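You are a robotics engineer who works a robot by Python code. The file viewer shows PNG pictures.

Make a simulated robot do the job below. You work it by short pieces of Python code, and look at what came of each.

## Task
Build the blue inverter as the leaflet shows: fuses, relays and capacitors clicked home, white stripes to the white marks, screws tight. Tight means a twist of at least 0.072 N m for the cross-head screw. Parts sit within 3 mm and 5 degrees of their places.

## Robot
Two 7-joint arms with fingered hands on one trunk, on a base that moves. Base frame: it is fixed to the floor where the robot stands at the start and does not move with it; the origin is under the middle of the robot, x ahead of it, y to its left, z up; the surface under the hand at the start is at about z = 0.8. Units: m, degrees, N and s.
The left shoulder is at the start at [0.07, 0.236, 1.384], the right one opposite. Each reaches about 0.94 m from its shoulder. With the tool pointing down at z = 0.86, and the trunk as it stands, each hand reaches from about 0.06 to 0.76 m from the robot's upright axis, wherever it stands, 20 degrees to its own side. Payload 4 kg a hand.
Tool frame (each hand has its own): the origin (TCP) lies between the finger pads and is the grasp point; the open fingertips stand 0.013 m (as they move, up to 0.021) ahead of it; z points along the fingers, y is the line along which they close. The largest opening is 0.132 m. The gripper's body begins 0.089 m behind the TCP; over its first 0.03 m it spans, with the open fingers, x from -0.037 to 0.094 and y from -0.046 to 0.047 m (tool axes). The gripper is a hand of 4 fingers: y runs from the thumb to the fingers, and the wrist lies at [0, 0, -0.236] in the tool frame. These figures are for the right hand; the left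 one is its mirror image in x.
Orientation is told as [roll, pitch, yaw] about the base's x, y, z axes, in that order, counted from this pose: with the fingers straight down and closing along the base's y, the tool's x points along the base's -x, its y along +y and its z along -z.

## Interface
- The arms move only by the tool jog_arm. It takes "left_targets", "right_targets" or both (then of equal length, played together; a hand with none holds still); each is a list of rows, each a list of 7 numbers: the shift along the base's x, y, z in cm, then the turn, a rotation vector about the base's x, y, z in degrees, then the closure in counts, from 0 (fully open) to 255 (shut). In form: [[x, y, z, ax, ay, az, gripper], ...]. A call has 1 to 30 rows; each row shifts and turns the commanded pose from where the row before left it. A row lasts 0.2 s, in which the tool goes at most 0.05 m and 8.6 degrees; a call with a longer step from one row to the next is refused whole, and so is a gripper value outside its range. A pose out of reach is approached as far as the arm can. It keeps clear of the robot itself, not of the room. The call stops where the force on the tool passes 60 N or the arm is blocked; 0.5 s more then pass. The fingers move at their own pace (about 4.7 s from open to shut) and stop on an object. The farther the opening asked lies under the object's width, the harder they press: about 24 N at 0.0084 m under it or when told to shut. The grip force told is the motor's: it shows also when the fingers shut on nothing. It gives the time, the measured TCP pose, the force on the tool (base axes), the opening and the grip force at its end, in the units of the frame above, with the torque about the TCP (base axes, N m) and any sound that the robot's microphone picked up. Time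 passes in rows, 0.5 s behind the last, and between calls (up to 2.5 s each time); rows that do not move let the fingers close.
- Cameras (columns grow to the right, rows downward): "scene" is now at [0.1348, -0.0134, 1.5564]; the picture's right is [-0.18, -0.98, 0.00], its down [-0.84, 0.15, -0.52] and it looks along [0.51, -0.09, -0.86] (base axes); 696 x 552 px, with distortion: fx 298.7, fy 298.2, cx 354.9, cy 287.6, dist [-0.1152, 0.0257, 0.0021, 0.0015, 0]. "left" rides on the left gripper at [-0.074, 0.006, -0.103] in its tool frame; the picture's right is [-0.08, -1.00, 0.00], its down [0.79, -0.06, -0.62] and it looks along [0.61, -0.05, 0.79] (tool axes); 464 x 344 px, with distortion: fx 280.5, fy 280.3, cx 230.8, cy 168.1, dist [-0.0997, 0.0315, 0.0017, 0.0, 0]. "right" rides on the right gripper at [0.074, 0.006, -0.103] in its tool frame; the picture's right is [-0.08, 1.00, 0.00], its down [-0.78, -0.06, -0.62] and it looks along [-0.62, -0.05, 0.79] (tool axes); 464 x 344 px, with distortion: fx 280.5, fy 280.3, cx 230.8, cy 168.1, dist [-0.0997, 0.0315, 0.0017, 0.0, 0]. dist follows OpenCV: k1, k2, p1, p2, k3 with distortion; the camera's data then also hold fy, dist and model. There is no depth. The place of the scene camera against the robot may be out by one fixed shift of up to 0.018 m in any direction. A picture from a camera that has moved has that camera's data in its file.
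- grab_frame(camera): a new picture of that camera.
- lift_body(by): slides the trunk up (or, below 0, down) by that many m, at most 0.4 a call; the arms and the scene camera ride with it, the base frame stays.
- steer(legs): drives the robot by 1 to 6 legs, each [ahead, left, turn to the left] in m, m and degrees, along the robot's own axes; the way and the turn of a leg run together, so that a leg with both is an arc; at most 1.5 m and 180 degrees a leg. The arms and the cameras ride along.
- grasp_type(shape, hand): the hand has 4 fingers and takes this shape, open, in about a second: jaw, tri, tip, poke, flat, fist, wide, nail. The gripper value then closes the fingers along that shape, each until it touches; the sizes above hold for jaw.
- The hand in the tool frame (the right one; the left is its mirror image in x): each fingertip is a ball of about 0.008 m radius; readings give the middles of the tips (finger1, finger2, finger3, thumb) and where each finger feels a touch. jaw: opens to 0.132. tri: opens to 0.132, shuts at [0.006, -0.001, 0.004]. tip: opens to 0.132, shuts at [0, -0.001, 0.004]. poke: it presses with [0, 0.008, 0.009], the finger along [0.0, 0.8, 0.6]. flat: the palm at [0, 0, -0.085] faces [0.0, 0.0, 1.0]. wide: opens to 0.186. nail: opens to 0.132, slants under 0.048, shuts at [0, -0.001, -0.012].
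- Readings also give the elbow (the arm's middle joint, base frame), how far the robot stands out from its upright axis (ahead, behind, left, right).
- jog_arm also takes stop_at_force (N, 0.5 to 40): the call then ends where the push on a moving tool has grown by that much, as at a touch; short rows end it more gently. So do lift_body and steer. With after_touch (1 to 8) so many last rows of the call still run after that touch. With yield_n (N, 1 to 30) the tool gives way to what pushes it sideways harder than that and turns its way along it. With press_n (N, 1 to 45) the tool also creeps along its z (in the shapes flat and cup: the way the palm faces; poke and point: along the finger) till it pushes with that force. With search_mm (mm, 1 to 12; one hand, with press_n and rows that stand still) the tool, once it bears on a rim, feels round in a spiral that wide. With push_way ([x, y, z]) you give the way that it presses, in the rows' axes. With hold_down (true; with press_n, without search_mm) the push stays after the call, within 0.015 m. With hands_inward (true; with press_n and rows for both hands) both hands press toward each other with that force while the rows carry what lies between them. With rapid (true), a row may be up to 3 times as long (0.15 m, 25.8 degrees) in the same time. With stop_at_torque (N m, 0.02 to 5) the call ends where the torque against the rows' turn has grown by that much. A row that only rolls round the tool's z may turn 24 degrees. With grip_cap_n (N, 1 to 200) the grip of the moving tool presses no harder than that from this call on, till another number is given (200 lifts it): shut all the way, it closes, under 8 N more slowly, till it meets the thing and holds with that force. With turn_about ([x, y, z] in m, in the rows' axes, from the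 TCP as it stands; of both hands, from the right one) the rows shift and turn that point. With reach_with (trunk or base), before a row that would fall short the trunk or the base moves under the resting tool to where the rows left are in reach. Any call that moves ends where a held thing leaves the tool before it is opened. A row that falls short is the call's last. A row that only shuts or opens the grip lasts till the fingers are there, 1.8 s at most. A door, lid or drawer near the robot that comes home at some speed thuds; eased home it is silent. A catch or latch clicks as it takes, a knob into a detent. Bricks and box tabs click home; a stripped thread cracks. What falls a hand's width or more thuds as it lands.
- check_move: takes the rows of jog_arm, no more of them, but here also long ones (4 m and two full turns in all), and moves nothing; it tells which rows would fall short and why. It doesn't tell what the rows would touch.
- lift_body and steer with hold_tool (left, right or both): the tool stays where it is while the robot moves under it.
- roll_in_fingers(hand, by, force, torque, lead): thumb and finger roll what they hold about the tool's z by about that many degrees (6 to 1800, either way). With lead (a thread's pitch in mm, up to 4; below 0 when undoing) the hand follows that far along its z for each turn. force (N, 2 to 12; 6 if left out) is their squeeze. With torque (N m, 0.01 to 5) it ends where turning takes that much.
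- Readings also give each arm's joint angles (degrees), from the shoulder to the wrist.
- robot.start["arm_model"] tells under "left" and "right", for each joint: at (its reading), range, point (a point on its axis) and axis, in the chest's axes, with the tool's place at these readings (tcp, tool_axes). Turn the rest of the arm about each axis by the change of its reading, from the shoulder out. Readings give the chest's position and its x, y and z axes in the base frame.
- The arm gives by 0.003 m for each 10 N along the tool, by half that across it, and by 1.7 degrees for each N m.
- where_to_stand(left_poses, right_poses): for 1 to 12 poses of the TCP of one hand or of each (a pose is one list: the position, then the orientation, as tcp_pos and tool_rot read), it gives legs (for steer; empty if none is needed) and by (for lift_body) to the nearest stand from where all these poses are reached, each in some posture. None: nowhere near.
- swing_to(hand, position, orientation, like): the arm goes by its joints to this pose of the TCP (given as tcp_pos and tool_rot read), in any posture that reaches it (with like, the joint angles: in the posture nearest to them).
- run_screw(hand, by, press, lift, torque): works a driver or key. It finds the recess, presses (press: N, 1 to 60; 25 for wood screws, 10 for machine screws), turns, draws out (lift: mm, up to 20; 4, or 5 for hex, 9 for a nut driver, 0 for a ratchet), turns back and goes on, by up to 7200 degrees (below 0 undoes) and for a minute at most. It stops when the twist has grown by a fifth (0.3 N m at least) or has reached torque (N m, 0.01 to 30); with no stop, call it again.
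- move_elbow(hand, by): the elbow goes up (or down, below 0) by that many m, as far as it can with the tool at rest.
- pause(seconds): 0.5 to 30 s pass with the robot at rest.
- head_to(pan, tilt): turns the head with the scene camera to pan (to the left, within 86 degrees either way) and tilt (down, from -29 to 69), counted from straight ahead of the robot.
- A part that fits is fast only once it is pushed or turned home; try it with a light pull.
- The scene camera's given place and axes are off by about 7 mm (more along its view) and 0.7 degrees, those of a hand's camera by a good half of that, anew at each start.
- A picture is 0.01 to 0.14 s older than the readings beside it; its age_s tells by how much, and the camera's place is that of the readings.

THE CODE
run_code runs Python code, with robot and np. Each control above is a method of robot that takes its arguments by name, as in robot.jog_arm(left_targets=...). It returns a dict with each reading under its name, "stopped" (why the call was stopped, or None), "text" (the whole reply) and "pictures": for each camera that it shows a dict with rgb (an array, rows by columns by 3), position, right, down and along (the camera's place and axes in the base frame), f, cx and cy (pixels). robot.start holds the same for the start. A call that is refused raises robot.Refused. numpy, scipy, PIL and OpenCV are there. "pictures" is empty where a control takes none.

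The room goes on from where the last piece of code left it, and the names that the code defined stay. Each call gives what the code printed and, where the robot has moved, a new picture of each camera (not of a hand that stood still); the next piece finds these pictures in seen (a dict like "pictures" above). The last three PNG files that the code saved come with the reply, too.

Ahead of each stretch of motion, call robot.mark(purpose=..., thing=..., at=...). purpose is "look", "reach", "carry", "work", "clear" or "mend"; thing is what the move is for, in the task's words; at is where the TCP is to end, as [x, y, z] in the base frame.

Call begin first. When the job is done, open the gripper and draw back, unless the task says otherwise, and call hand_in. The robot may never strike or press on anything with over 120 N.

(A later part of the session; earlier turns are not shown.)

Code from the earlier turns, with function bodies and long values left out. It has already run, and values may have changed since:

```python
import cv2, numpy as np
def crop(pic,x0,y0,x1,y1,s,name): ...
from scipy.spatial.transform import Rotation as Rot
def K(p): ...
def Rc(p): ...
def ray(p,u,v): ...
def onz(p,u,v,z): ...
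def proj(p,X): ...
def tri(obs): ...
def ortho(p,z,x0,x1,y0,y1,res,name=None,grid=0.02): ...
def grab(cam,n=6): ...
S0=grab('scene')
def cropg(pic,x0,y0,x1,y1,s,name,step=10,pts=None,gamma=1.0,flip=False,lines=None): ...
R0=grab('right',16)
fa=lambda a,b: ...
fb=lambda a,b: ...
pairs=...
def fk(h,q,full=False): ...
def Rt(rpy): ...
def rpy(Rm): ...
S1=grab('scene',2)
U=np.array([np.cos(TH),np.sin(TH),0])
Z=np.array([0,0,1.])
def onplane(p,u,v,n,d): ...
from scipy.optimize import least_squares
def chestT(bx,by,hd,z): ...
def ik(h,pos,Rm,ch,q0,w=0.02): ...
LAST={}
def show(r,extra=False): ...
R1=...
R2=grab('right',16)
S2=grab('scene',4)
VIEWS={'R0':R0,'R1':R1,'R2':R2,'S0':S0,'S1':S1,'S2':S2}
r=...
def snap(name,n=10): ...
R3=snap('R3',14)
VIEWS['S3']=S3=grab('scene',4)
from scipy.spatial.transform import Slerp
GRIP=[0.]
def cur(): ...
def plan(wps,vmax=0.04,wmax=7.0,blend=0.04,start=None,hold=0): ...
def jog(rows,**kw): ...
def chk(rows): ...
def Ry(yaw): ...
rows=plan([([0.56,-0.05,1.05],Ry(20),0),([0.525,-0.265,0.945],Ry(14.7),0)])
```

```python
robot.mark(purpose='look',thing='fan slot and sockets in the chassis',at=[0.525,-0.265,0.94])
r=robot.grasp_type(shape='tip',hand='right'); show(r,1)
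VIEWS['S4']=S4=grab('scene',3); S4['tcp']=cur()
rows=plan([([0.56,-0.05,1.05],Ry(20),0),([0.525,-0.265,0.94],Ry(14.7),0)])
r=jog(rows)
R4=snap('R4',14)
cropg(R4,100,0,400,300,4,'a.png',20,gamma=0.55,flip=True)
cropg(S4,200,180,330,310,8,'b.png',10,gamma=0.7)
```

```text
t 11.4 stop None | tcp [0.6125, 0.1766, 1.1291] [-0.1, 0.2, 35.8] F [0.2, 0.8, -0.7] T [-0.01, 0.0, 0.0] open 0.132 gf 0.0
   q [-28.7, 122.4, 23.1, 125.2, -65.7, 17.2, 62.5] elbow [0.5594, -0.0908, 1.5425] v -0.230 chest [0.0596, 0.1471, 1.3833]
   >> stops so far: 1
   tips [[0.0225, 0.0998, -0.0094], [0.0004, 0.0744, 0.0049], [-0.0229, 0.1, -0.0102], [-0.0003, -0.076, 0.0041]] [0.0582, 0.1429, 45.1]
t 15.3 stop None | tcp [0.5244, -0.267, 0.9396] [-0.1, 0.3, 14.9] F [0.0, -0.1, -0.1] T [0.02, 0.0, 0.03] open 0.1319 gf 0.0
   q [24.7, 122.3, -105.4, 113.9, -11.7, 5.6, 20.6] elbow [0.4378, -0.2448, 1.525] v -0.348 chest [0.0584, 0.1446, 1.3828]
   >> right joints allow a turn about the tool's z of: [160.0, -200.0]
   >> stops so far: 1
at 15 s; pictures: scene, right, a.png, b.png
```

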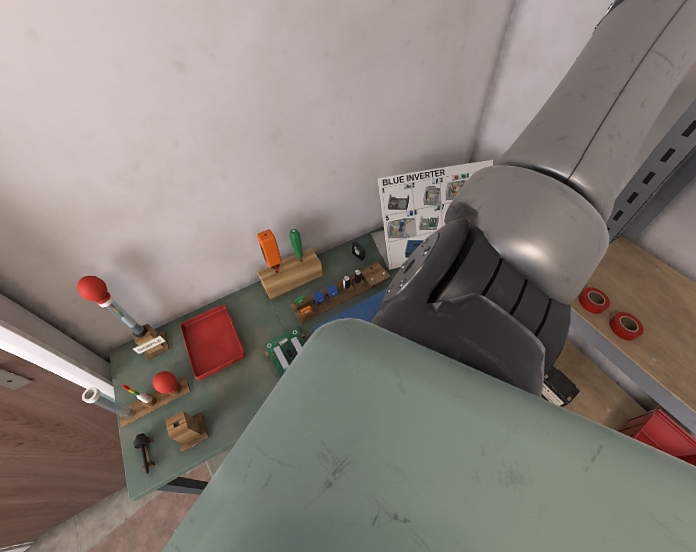

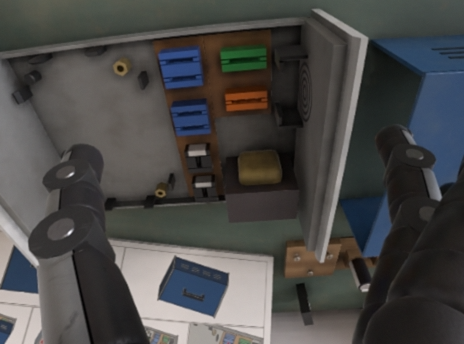

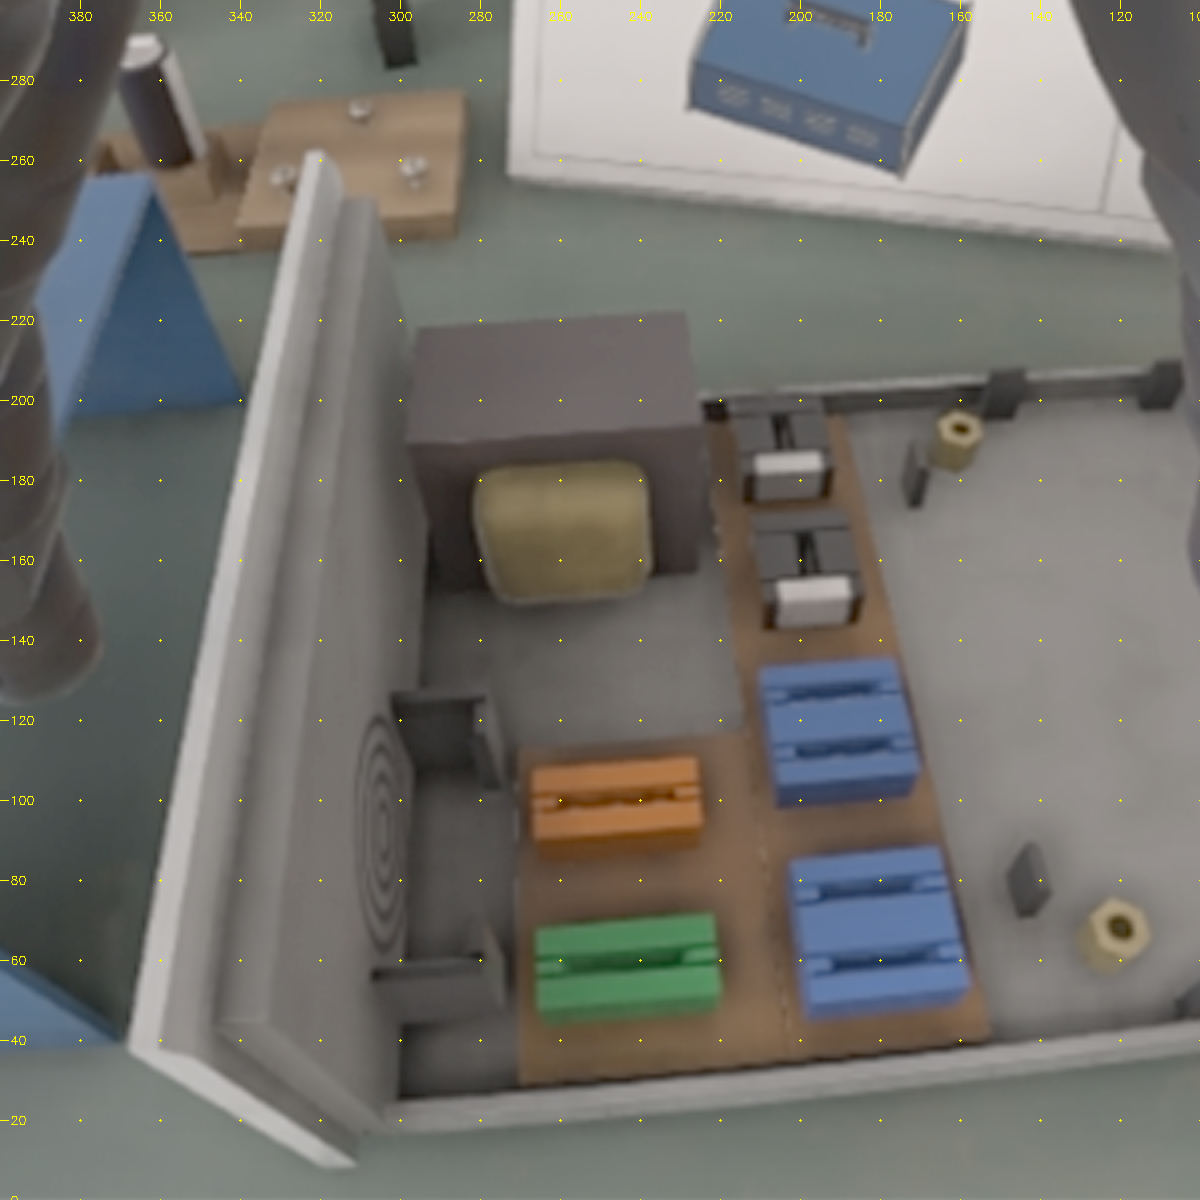

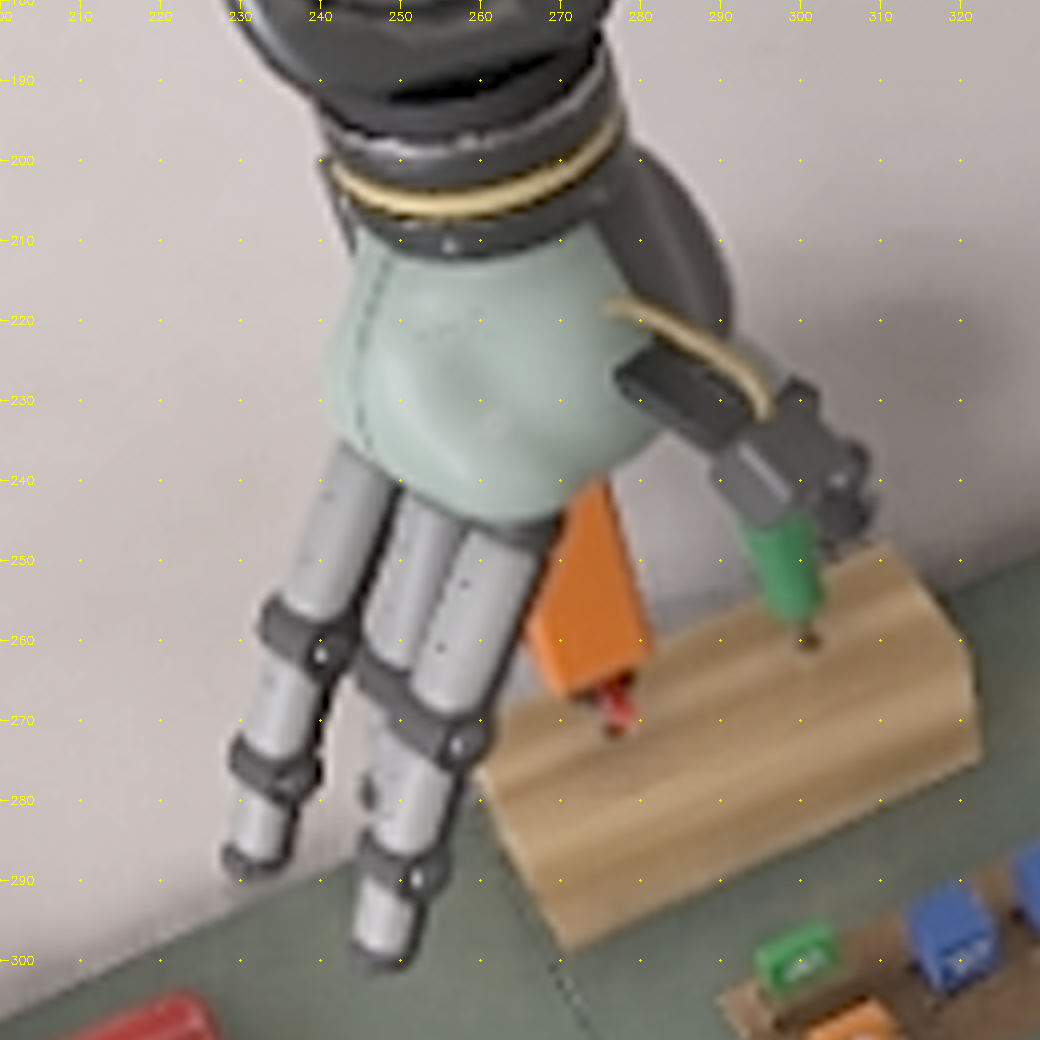

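```python
robot.mark(purpose='look',thing='leaflet, on the way to the fan',at=[0.77,-0.275,1.035])
rows=plan([([0.77,-0.275,1.035],Ry(14.7),0)]); chk(rows)
r=jog(rows)
R5=snap('R5',16)
cropg(R5,100,100,300,344,5,'a.png',0,gamma=0.9,flip=True)
cropg(R5,120,215,220,320,11,'b.png',0,gamma=0.6,flip=True)
cropg(R5,260,70,400,230,7,'c.png',10,gamma=0.55,flip=True)
```

```text
9 rows: every row is in reach
right fingertips at the last pose, as now bent (base frame): [[0.721, -0.181, 1.048], [0.751, -0.203, 1.031], [0.766, -0.169, 1.048], [0.789, -0.348, 1.031]]
t 17.5 stop None | tcp [0.7702, -0.2729, 1.0354] [0.2, -0.4, 14.4] F [0.5, 0.6, -0.4] T [-0.02, 0.01, -0.01] open 0.1319 gf 0.1
   q [7.7, 112.1, -61.6, 73.5, -41.7, 34.7, 15.9] elbow [0.5111, -0.2085, 1.4896] v -0.331 chest [0.0601, 0.1452, 1.3821]
   >> right joints allow a turn about the tool's z of: [180.0, -250.0]
   >> stops so far: 1
at 17 s; pictures: scene, right, a.png, b.png, c.png
```

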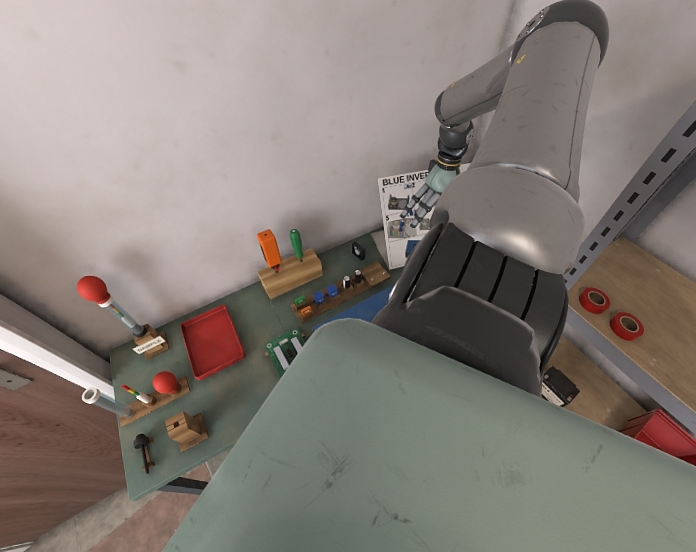

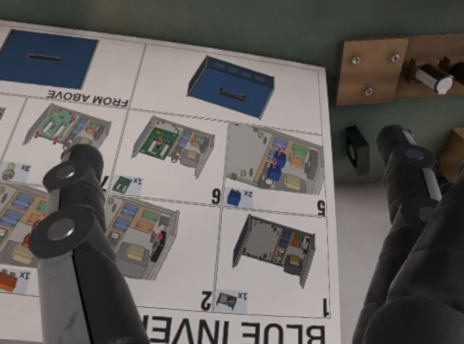

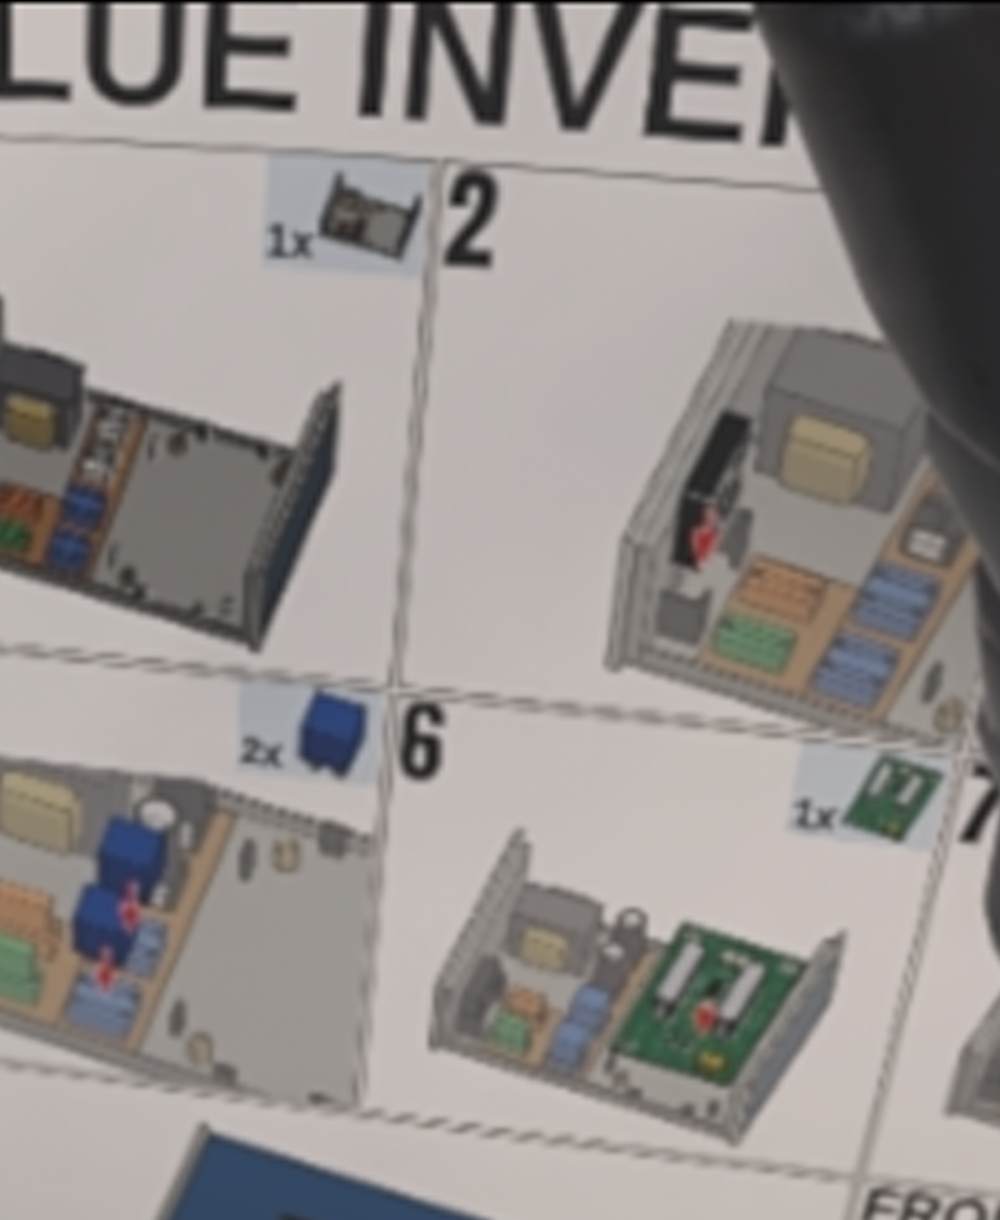

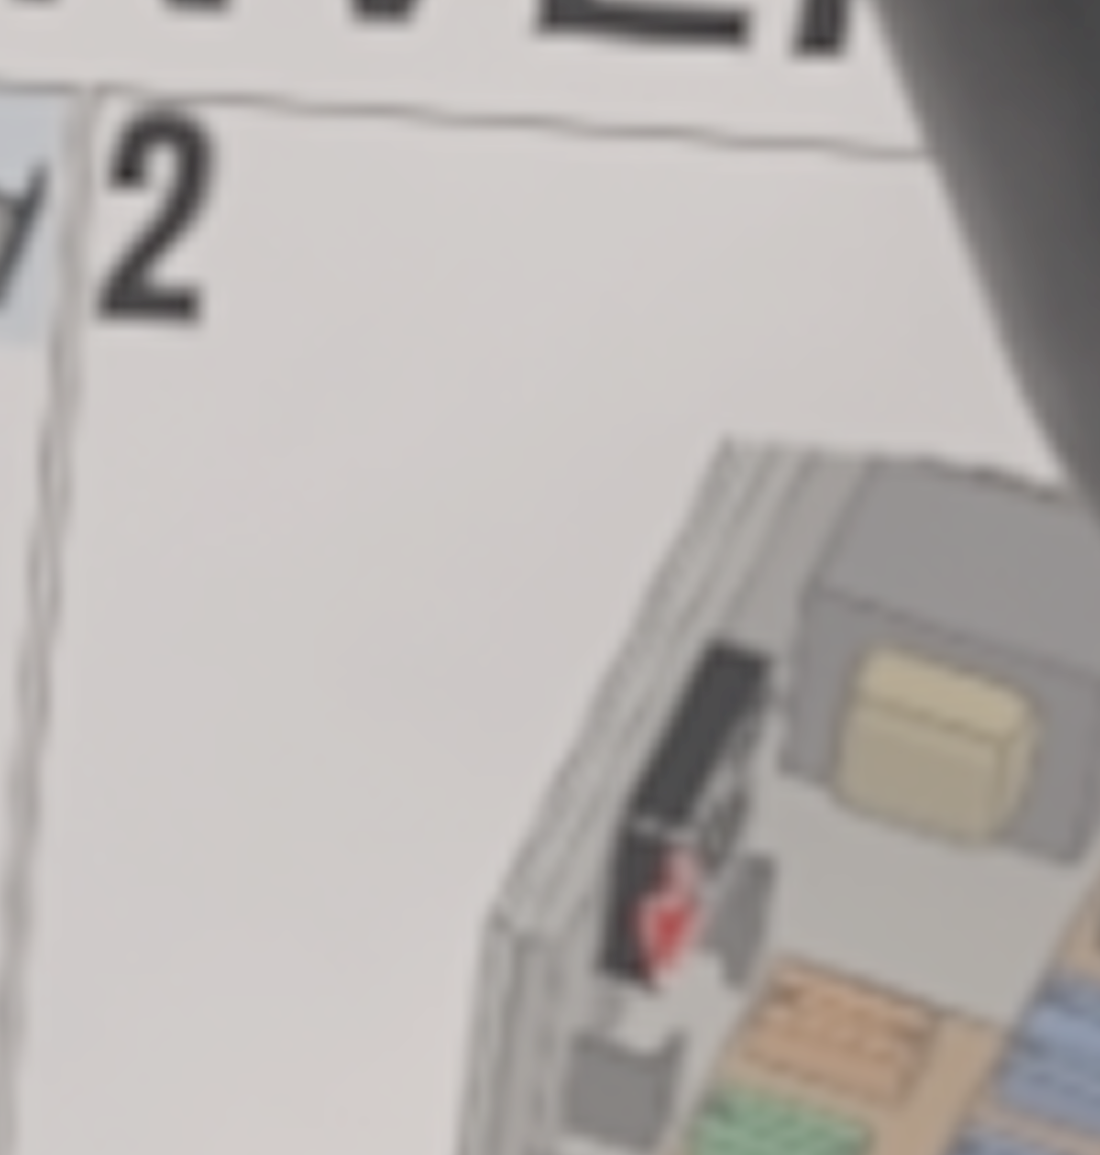

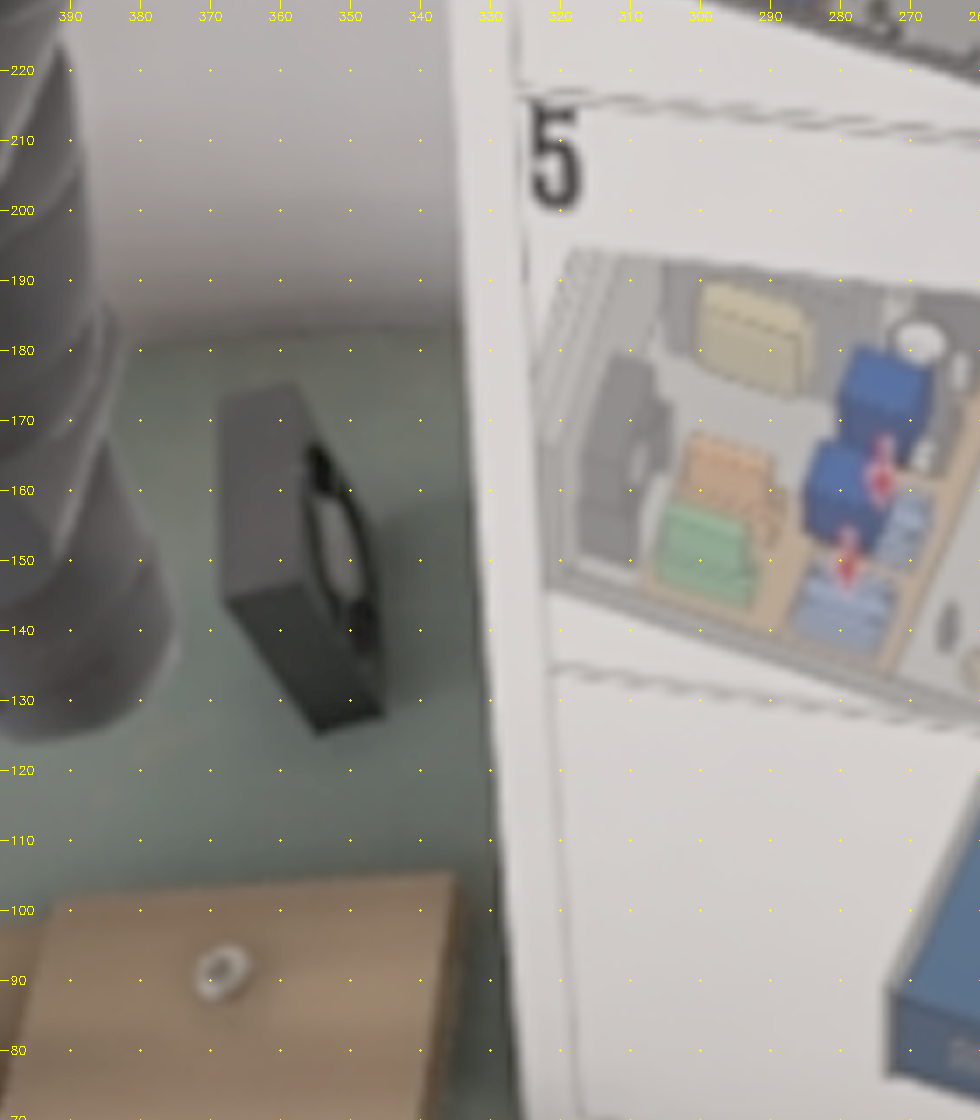

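```python
OBS={}
def add(view,x1,y1,s,d):
    for k,(a,b) in d.items(): OBS[(view,k)]=(x1-a/s,y1-b/s)
add('R0',385,240,4.5,{k:v[0] for k,v in pairs.items() if k not in('leaf_br','fan_nb','wr_top_near','wr_bot_near')})
add('R0',385,240,4.5,dict(tr_fr=(536,428),tr_fl=(354,479),tr_nl=(377,567),tr_nr=(569,513),fan_nbl=(216,172),fan_nbr=(239,163),blk_nl=(143,364),blk_fl=(134,236)))
add('R2',300,150,8,dict(so_fl=(946,117),org=(693,714),grn=(768,899),rel_f=(911,555),rel_n=(1017,789),wm_f=(757,222),wm_n=(836,391),tr_fl=(303,192),tr_fr=(624,101),tr_nl=(357,366),tr_nr=(690,268),wl_top_far=(152,20)))
add('R2',380,250,8,dict(scr1=(531,678),scr2=(596,534),scr3=(722,626),blk_fr=(731,456),blk_nr=(801,692),blk_nl=(484,778),blk_fl=(441,531),leaf_bl=(843,599),fan_nbl=(576,419),fan_nbr=(621,398),fan_tfl=(468,177),fan_tfr=(521,158),fan_tnr=(585,266),cap2=(289,560),lid_fr=(517,846)))
add('R3',220,130,6,dict(scr1=(1209,670),scr2=(1283,521),cap1=(917,447),cap2=(1106,492),blk_fl=(1106,415),blk_nl=(1139,752),fan_nbl=(1207,322),fan_tfl=(1248,76),fan_tfr=(1301,77)))
add('R4',400,300,4,dict(so_nl=(1119,928),so_fl=(961,428),org=(616,800),grn=(627,961),rel_f=(838,719),rel_n=(879,926),scr1=(283,178),scr2=(359,110),scr3=(414,168),leaf_bl=(509,176),blk_fr=(464,92),blk_nr=(456,218),blk_nl=(236,230),blk_fl=(271,103),tr_nl=(408,443),tr_nr=(700,428),tr_fr=(686,311),tr_fl=(418,328),fan_nbl=(386,68),fan_nbr=(416,65),wl_top_far=(317,152),wl_top_near=(145,1043),wl_bot_near=(338,1164),wm_f=(788,463),wm_n=(814,591),lid_fr=(148,175)))
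add('R5',400,230,7,dict(scr2=(222,972),blk_fr=(456,873),blk_fl=(53,905),fan_nbl=(317,735),fan_nbr=(386,716),fan_tfl=(217,398),fan_tfr=(296,381),fan_tnr=(304,582),fan_tnl=(222,598)))
cropg(R5,310,20,464,130,8,'a.png',10,gamma=0.6,flip=True)
cropg(R4,255,230,385,344,9,'b.png',10,gamma=0.6,flip=True)
cropg(R4,255,15,375,140,9,'c.png',10,gamma=0.5,flip=True)
```

```text
at 17 s; pictures: a.png, b.png, c.png
```

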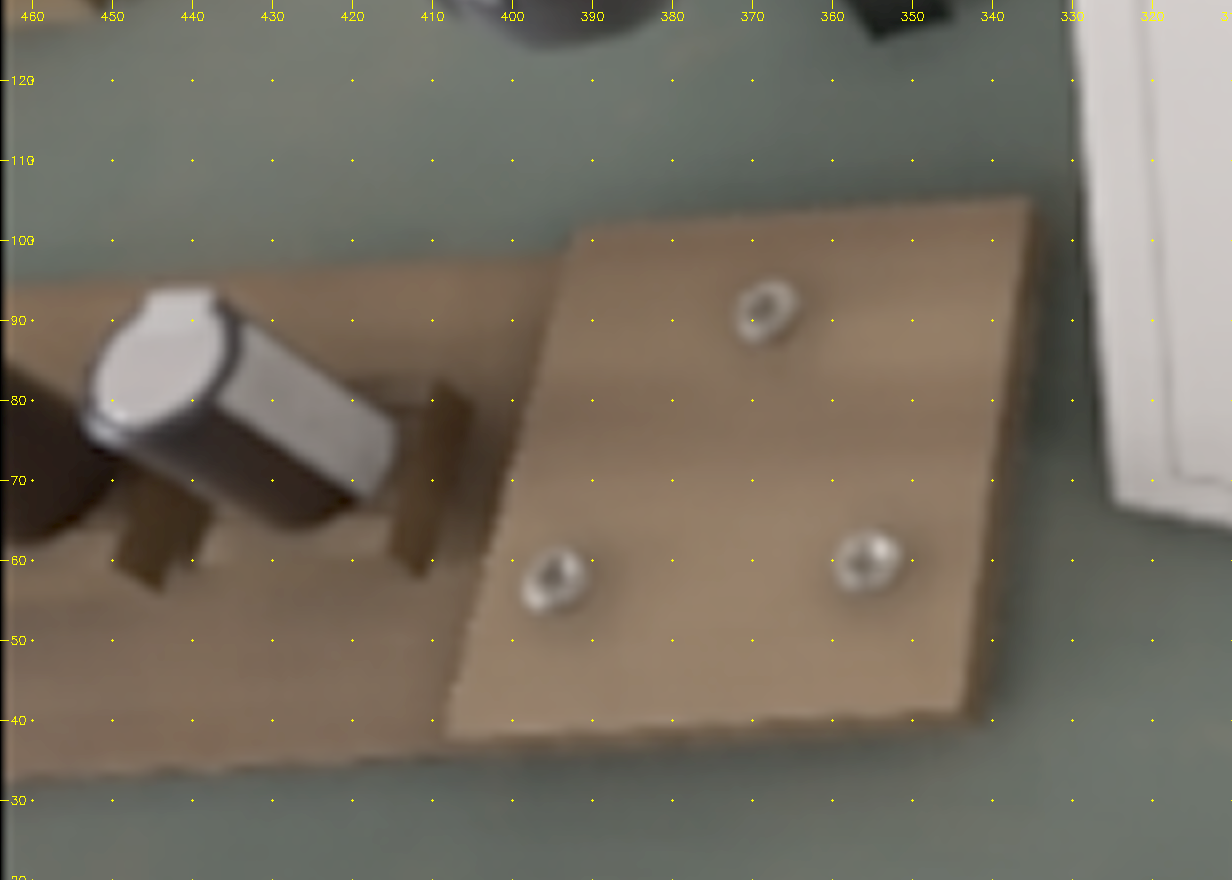

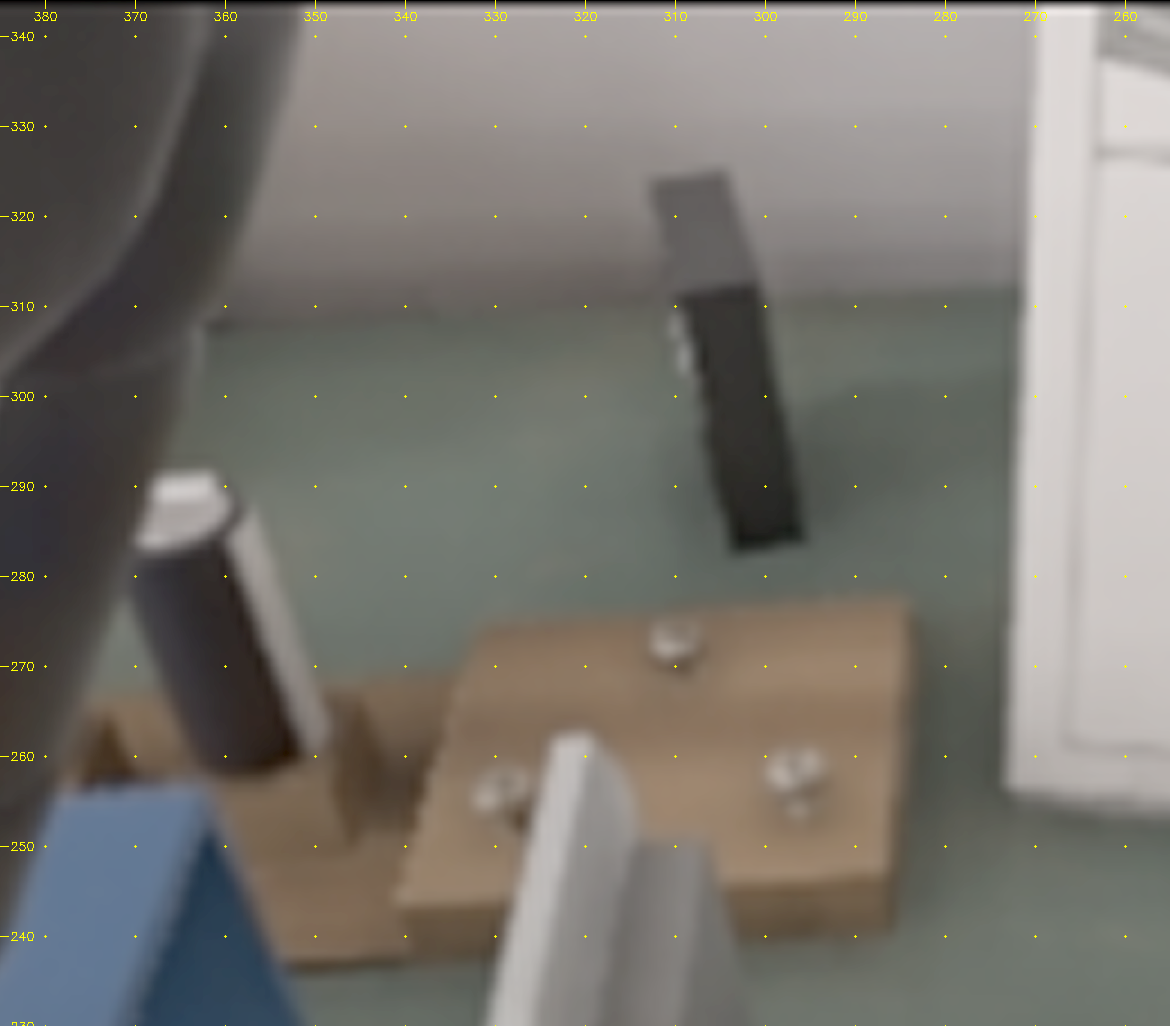

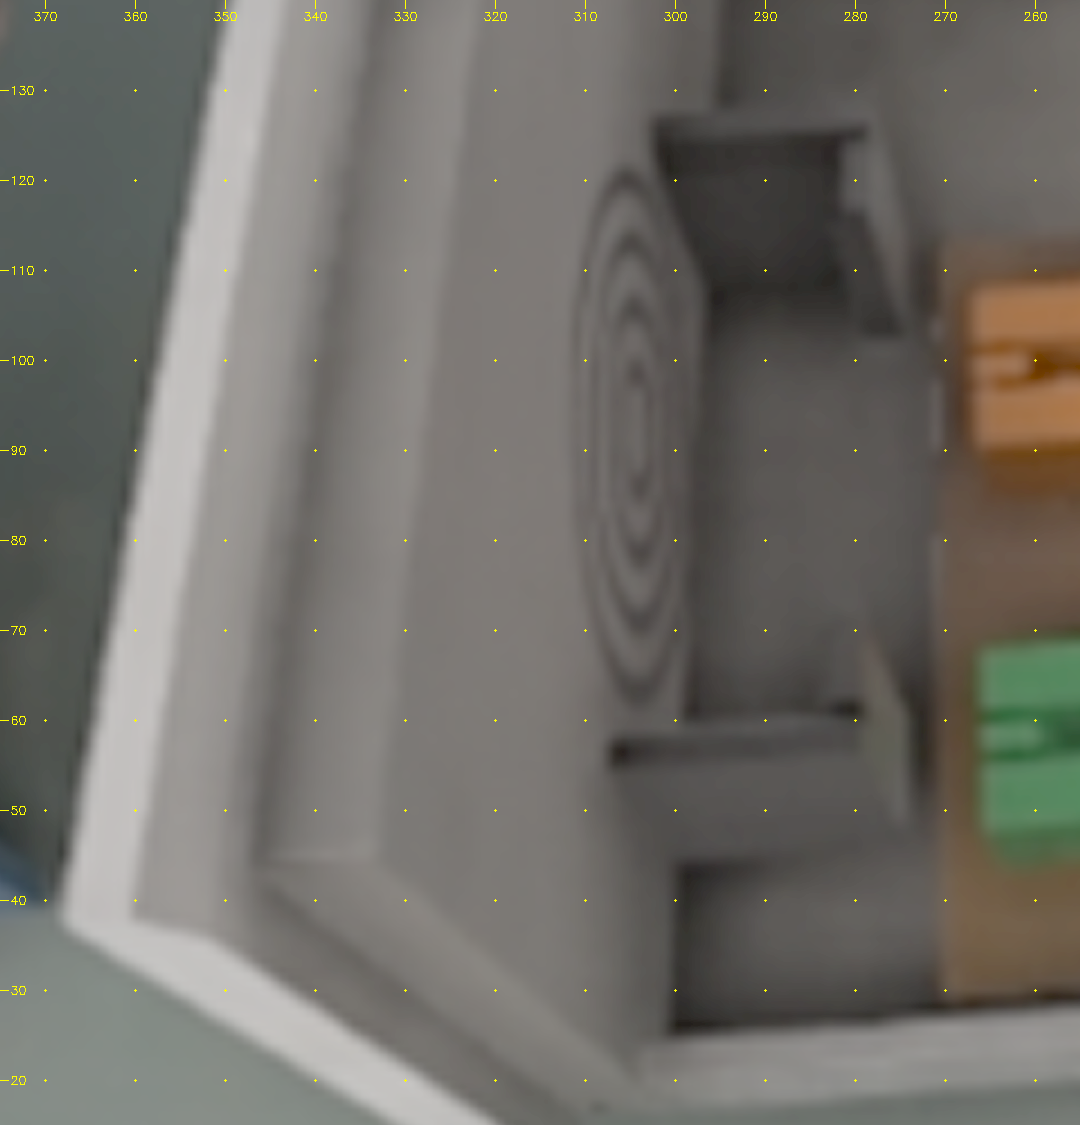

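```python
add('R5',464,130,8,dict(scr1=(553,578),scr2=(765,310),scr3=(866,560),blk_fr=(1031,196),blk_fl=(574,231),blk_nl=(445,738),blk_nr=(962,710),leaf_bl=(1113,503),cap2=(159,366)))
add('R4',385,344,9,dict(fan_tfl=(648,180),fan_tfr=(728,170),fan_tnl=(680,294),fan_tnr=(758,285),fan_nbl=(732,553),fan_nbr=(806,543),cap2=(184,518),scr1=(502,788),scr2=(675,637),scr3=(795,767),blk_nl=(392,906),blk_nr=(890,872),blk_fr=(910,596),blk_fl=(478,627),leaf_bl=(1004,790)))
OBS.pop(('R2','fan_nbl'));add('R2',380,250,8,dict(fan_nbl=(576,419)))
CAL=np.zeros(6); DV={}; PTS={}
def camof(name,cal=None,dv=None):
    p=VIEWS[name] if isinstance(name,str) else name
    cal=CAL if cal is None else cal
    if dv is None: dv=DV.get(name,np.zeros(6)) if isinstance(name,str) else np.zeros(6)
    R_=Rc(p); o=np.array(p['position'])+R_@cal[:3]+dv[:3]
    R_=Rot.from_rotvec(dv[3:]).as_matrix()@R_@Rot.from_rotvec(cal[3:6]).as_matrix()
    q=dict(p); q['position']=o; q['right'],q['down'],q['along']=R_.T; return q
EXTRA=[]
def ba(verbose=True,sp=0.0006,sr=0.12):
    global CAL
    names=sorted({k for v,k in OBS}); names=[k for k in names if sum(1 for v,kk in OBS if kk==k)>=2]
    views=sorted({v for v,k in OBS if k in names})
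    X0=[tri([(camof(v),*OBS[(v,k)]) for v in views if (v,k) in OBS])[0] for k in names]
    idx={v:[i for i,k in enumerate(names) if (v,k) in OBS] for v in views}; uv={v:np.array([OBS[(v,names[i])] for i in idx[v]]) for v in views}
    nv=len(views)
    def f(x):
        cal=x[:6];dv=x[6:6+6*nv].reshape(-1,6);X=x[6+6*nv:].reshape(-1,3)
        res=[cal[:3]/0.003,cal[3:]/np.radians(0.35),(dv[:,:3]/sp).ravel(),(dv[:,3:]/np.radians(sr)).ravel()]
        for j,v in enumerate(views):
            e=((proj(camof(v,cal,dv[j]),X[idx[v]])-uv[v])/0.4).ravel(); res.append(np.sign(e)*np.sqrt(2*4*(np.sqrt(1+e*e/4)-1)))
        for g in EXTRA: res.append(np.atleast_1d(g(cal,dict(zip(names,X)))))
        return np.concatenate(res)
    s=least_squares(f,np.r_[CAL,np.zeros(6*nv),np.ravel(X0)],x_scale=0.001)
    x=s.x;CAL=x[:6].copy();C=np.linalg.inv(s.jac.T@s.jac);sd=np.sqrt(np.diag(C))
    for j,v in enumerate(views): DV[v]=x[6+6*j:12+6*j]
    X=x[6+6*nv:].reshape(-1,3)
    for k,p in zip(names,X): PTS[k]=p
    print('CAL mm',CAL[:3]*1e3,'+-',sd[:3]*1e3,'deg',np.degrees(CAL[3:]),'+-',np.degrees(sd[3:6]))
    for v in views:
        e=proj(camof(v),X[idx[v]])-uv[v]; bad=[(names[i],np.round(ee,1)) for i,ee in zip(idx[v],e) if np.abs(ee).max()>1.0]
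        print(v,'rms %.2f'%np.sqrt((e**2).mean()),np.round(DV[v][:3]*1e3,1),np.round(np.degrees(DV[v][3:]),2),bad)
    if verbose:
        for i,k in enumerate(names):
            if verbose is True or any(k.startswith(z) for z in verbose): print(k,X[i],np.round(sd[6+6*nv+3*i:9+6*nv+3*i]*1e3,1))
ba()
```

```text
CAL mm [-1.4847 -0.5342 -0.4359] +- [2.2575 2.5818 2.766 ] deg [-0.2245  0.3147 -0.0604] +- [0.1843 0.173  0.1389]
R0 rms 0.38 [-0.1  0.2  0.1] [0.03 0.05 0.09] [('org', array([-0.2, -1. ])), ('wl_top_near', array([0.2, 1.5]))]
R2 rms 0.20 [-0.1  0.  -0.3] [-0.07  0.08 -0.04] []
R3 rms 0.17 [ 0.   0.1 -0.1] [ 0.03 -0.02  0.  ] []
R4 rms 0.21 [ 0.1 -0.1  0.4] [ 0.13 -0.09 -0.  ] [('cap2', array([1.1, 0.2]))]
R5 rms 0.19 [ 0.1 -0.2 -0.1] [-0.05 -0.03 -0.02] []
blk_fl [ 0.8068 -0.0531  0.8124] [2.7 2.7 3.4]
blk_fr [ 0.828  -0.1245  0.8116] [2.8 2.8 3.5]
blk_nl [ 0.7306 -0.0735  0.812 ] [2.6 2.6 3.3]
blk_nr [ 0.7506 -0.1461  0.812 ] [2.6 2.6 3.3]
cap2 [ 0.7618 -0.0365  0.8561] [2.6 2.6 3.3]
fan_nbl [ 0.8553 -0.0796  0.8009] [2.9 2.8 3.4]
fan_nbr [ 0.8626 -0.091   0.8   ] [3.  2.9 3.6]
fan_tfl [ 0.8984 -0.0565  0.8503] [2.9 2.9 3.4]
fan_tfr [ 0.9057 -0.0697  0.8498] [3.  2.9 3.4]
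fan_tnl [ 0.8553 -0.0797  0.8497] [2.9 2.9 3.5]
fan_tnr [ 0.8622 -0.0917  0.8486] [2.9 2.9 3.5]
grn [ 0.5135 -0.2584  0.8264] [2.3 2.4 4.6]
leaf_bl [ 0.7851 -0.1535  0.8043] [2.7 2.7 3.4]
lid_fr [ 0.6621 -0.1052  0.8828] [2.5 2.6 3.3]
org [ 0.5472 -0.2488  0.8236] [2.5 2.4 4.3]
rel_f [ 0.5725 -0.2926  0.8272] [2.7 2.5 4.3]
rel_n [ 0.5287 -0.3049  0.8267] [2.7 2.5 5.4]
scr1 [ 0.754  -0.0826  0.8182] [2.6 2.6 3.3]
scr2 [ 0.7988 -0.0943  0.8184] [2.7 2.7 3.3]
scr3 [ 0.7661 -0.1268  0.8183] [2.6 2.7 3.3]
so_fl [ 0.6685 -0.3166  0.8235] [3.  2.7 3.9]
so_nl [ 0.5379 -0.3531  0.8225] [2.8 2.8 5.5]
tr_fl [ 0.6349 -0.1833  0.8667] [2.5 2.5 3.4]
tr_fr [ 0.6494 -0.2447  0.869 ] [2.6 2.5 3.4]
tr_nl [ 0.6004 -0.1929  0.8657] [2.4 2.5 3.4]
tr_nr [ 0.6156 -0.2542  0.8663] [2.5 2.5 3.5]
wl_bot_near [ 0.4703 -0.2099  0.8044] [2.2 2.6 5.6]
wl_top_far [ 0.6526 -0.1596  0.9005] [2.4 2.5 3.2]
wl_top_near [ 0.4701 -0.2102  0.9003] [2.1 2.4 3.7]
wm_f [ 0.6454 -0.2725  0.8258] [2.8 2.6 3.8]
wm_n [ 0.6066 -0.2834  0.8254] [2.8 2.5 4. ]
at 17 s; pictures: none, as the robot has not moved
```

```python
CY=15.5; CU=np.array([np.cos(np.radians(CY)),np.sin(np.radians(CY)),0]); CV=np.array([-CU[1],CU[0],0])
def c_(X): return np.array([X@CU,X@CV,X[2]])
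def w_(u,v,z): return CU*u+CV*v+Z*z
for k in ['so_fl','so_nl','grn','org','rel_f','rel_n','wm_f','wm_n','tr_fl','tr_fr','tr_nl','tr_nr','wl_top_far','wl_top_near']: print(k,c_(PTS[k]))
c4=camof('R4')
g=lambda a,b:(375-a/9,140-b/9)
print('floor at transformer',c_(onplane(c4,400-697/4,300-570/4,CU,PTS['tr_nr']@CU)))
zf=0.808
for n,ab in dict(wb1=(690,720),wb2=(706,290),wb3=(722,105),ng_bot=(677,865),lipb0=(862,337),lipb1=(905,337)).items(): print(n,c_(onz(c4,*g(*ab),zf)))
vw=np.mean([c_(onz(c4,*g(*ab),zf))[1] for ab in [(690,720),(706,290),(677,865)]])
for n,ab in dict(iw_top=(375,853),iw_top2=(478,0),ng_t0=(610,738),ng_t1=(610,768),fg_t0=(652,116),fg_t1=(655,138),grille=(635,420)).items(): print(n,c_(onplane(c4,*g(*ab),CV,vw)))
for z in (0.83,0.835):
  for n,ab in dict(fl0=(840,138),fl1=(841,212),fl2=(865,212),fl3=(866,110),n0=(830,703),n1=(863,700),n2=(863,748)).items(): print(z,n,c_(onz(c4,*g(*ab),z)))
print('bezel',c_(onz(c4,*g(62,922),.9)),c_(onz(c4,*g(130,918),.9)),c_(onz(c4,*g(268,865),.88)))
c5=camof('R5')
print('room wall',[onz(c,*uv,0.8)@U for c,uv in [(c4,(385-205/9,344-327/9)),(c4,(385-1015/9,344-288/9)),(c5,(400-130/7,230-343/7)),(c5,(400-460/7,230-325/7))]])
print('leaflet edge',tri([(c4,385-1097/9,344-150/9),(c5,400-549/7,230-668/7)]))
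cropg(R4,255,15,375,140,9,'c.png',10,gamma=0.5,flip=True)
```

```text
so_fl [ 0.5596 -0.4837  0.8235]
so_nl [ 0.424  -0.484   0.8225]
grn [ 0.4258 -0.3862  0.8264]
org [ 0.4608 -0.386   0.8236]
rel_f [ 0.4735 -0.4349  0.8272]
rel_n [ 0.428  -0.4351  0.8267]
wm_f [ 0.5491 -0.4351  0.8258]
wm_n [ 0.5088 -0.4352  0.8254]
tr_fl [ 0.5628 -0.3463  0.8667]
tr_fr [ 0.5604 -0.4094  0.869 ]
tr_nl [ 0.527  -0.3463  0.8657]
tr_nr [ 0.5253 -0.4094  0.8663]
wl_top_far [ 0.5862 -0.3282  0.9005]
wl_top_near [ 0.3968 -0.3282  0.9003]
floor at transformer [ 0.5253 -0.4092  0.8144]
wb1 [ 0.4349 -0.3402  0.808 ]
wb2 [ 0.4789 -0.3395  0.808 ]
wb3 [ 0.5008 -0.34    0.808 ]
ng_bot [ 0.4218 -0.3396  0.808 ]
lipb0 [ 0.4725 -0.3556  0.808 ]
lipb1 [ 0.4722 -0.3599  0.808 ]
iw_top [ 0.4018 -0.3398  0.8906]
iw_top2 [ 0.4612 -0.3398  0.8907]
ng_t0 [ 0.4249 -0.3398  0.8361]
ng_t1 [ 0.4226 -0.3398  0.8354]
fg_t0 [ 0.4826 -0.3398  0.8371]
fg_t1 [ 0.4813 -0.3398  0.8353]
grille [ 0.453  -0.3398  0.835 ]
0.83 fl0 [ 0.483  -0.3564  0.83  ]
0.83 fl1 [ 0.475  -0.3567  0.83  ]
0.83 fl2 [ 0.4748 -0.359   0.83  ]
0.83 fl3 [ 0.4859 -0.3589  0.83  ]
0.83 n0 [ 0.4285 -0.3567  0.83  ]
0.83 n1 [ 0.4285 -0.3594  0.83  ]
0.83 n2 [ 0.4245 -0.3595  0.83  ]
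0.835 fl0 [ 0.4801 -0.3572  0.835 ]
0.835 fl1 [ 0.4723 -0.3575  0.835 ]
0.835 fl2 [ 0.4721 -0.3597  0.835 ]
0.835 fl3 [ 0.4829 -0.3596  0.835 ]
0.835 n0 [ 0.4269 -0.3575  0.835 ]
0.835 n1 [ 0.4269 -0.3602  0.835 ]
0.835 n2 [ 0.423  -0.3602  0.835 ]
bezel [ 0.3964 -0.326   0.9   ] [ 0.3964 -0.3297  0.9   ] [ 0.4043 -0.3295  0.88  ]
room wall [np.float64(0.9192755924438085), np.float64(0.9151710572733028), np.float64(0.9180876630467408), np.float64(0.9168504180720625)]
leaflet edge (array([ 0.8323, -0.1635,  0.8874]), [array([0.1, 0. ]), array([-0.1, -0. ])])
at 17 s; pictures: c.png
```

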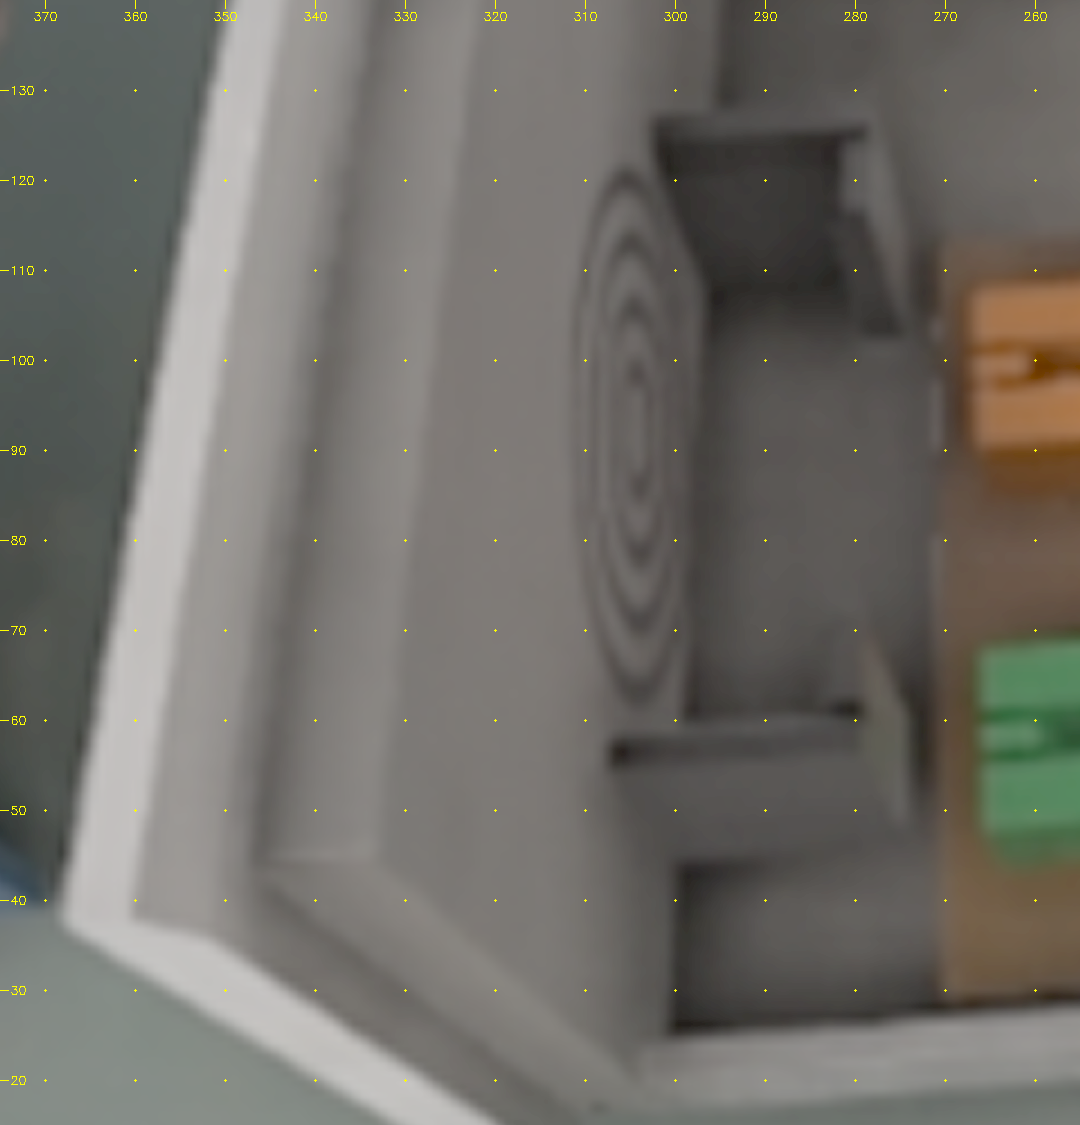

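```python
robot.mark(purpose='reach',thing='fan',at=[0.881,-0.076,0.846])
rows=plan([([0.78,-0.12,1.03],Ry(72),60),([0.872,-0.036,1.005],Ry(117.7),100)],blend=0.06); chk(rows)
r=jog(rows)
if not r['stopped']:
    R6=snap('R6',10); VIEWS['S6']=S6=grab('scene',3)
    cropg(R6,0,0,464,344,3,'a.png',20,gamma=0.6,flip=True)
    cropg(S6,300,110,440,280,7,'b.png',10,gamma=0.7)
print(r['right_fingertips'])
```

```text
17 rows: every row is in reach
right fingertips at the last pose, as now bent (base frame): [[0.791, -0.106, 1.017], [0.806, -0.072, 1.0], [0.769, -0.065, 1.017], [0.939, -0.002, 1.001]]
t 21.9 stop None | tcp [0.8706, -0.0374, 1.0074] [0.1, -0.3, 117.8] F [-0.2, 0.1, -0.5] T [-0.05, 0.05, -0.02] open 0.0821 gf 0.0
   q [-53.8, 126.0, -10.6, 68.1, -24.8, 40.7, -52.0] elbow [0.6002, -0.0496, 1.4743] v -0.200 chest [0.0614, 0.1462, 1.3828]
   >> right joints allow a turn about the tool's z of: [250.0, -160.0]
   >> stops so far: 1
[[0.0233, 0.0983, -0.0074], [0.0003, 0.0478, 0.0053], [-0.0227, 0.0988, -0.0077], [0.0006, -0.0508, 0.0038]]
at 22 s; pictures: scene, right, a.png, b.png
```

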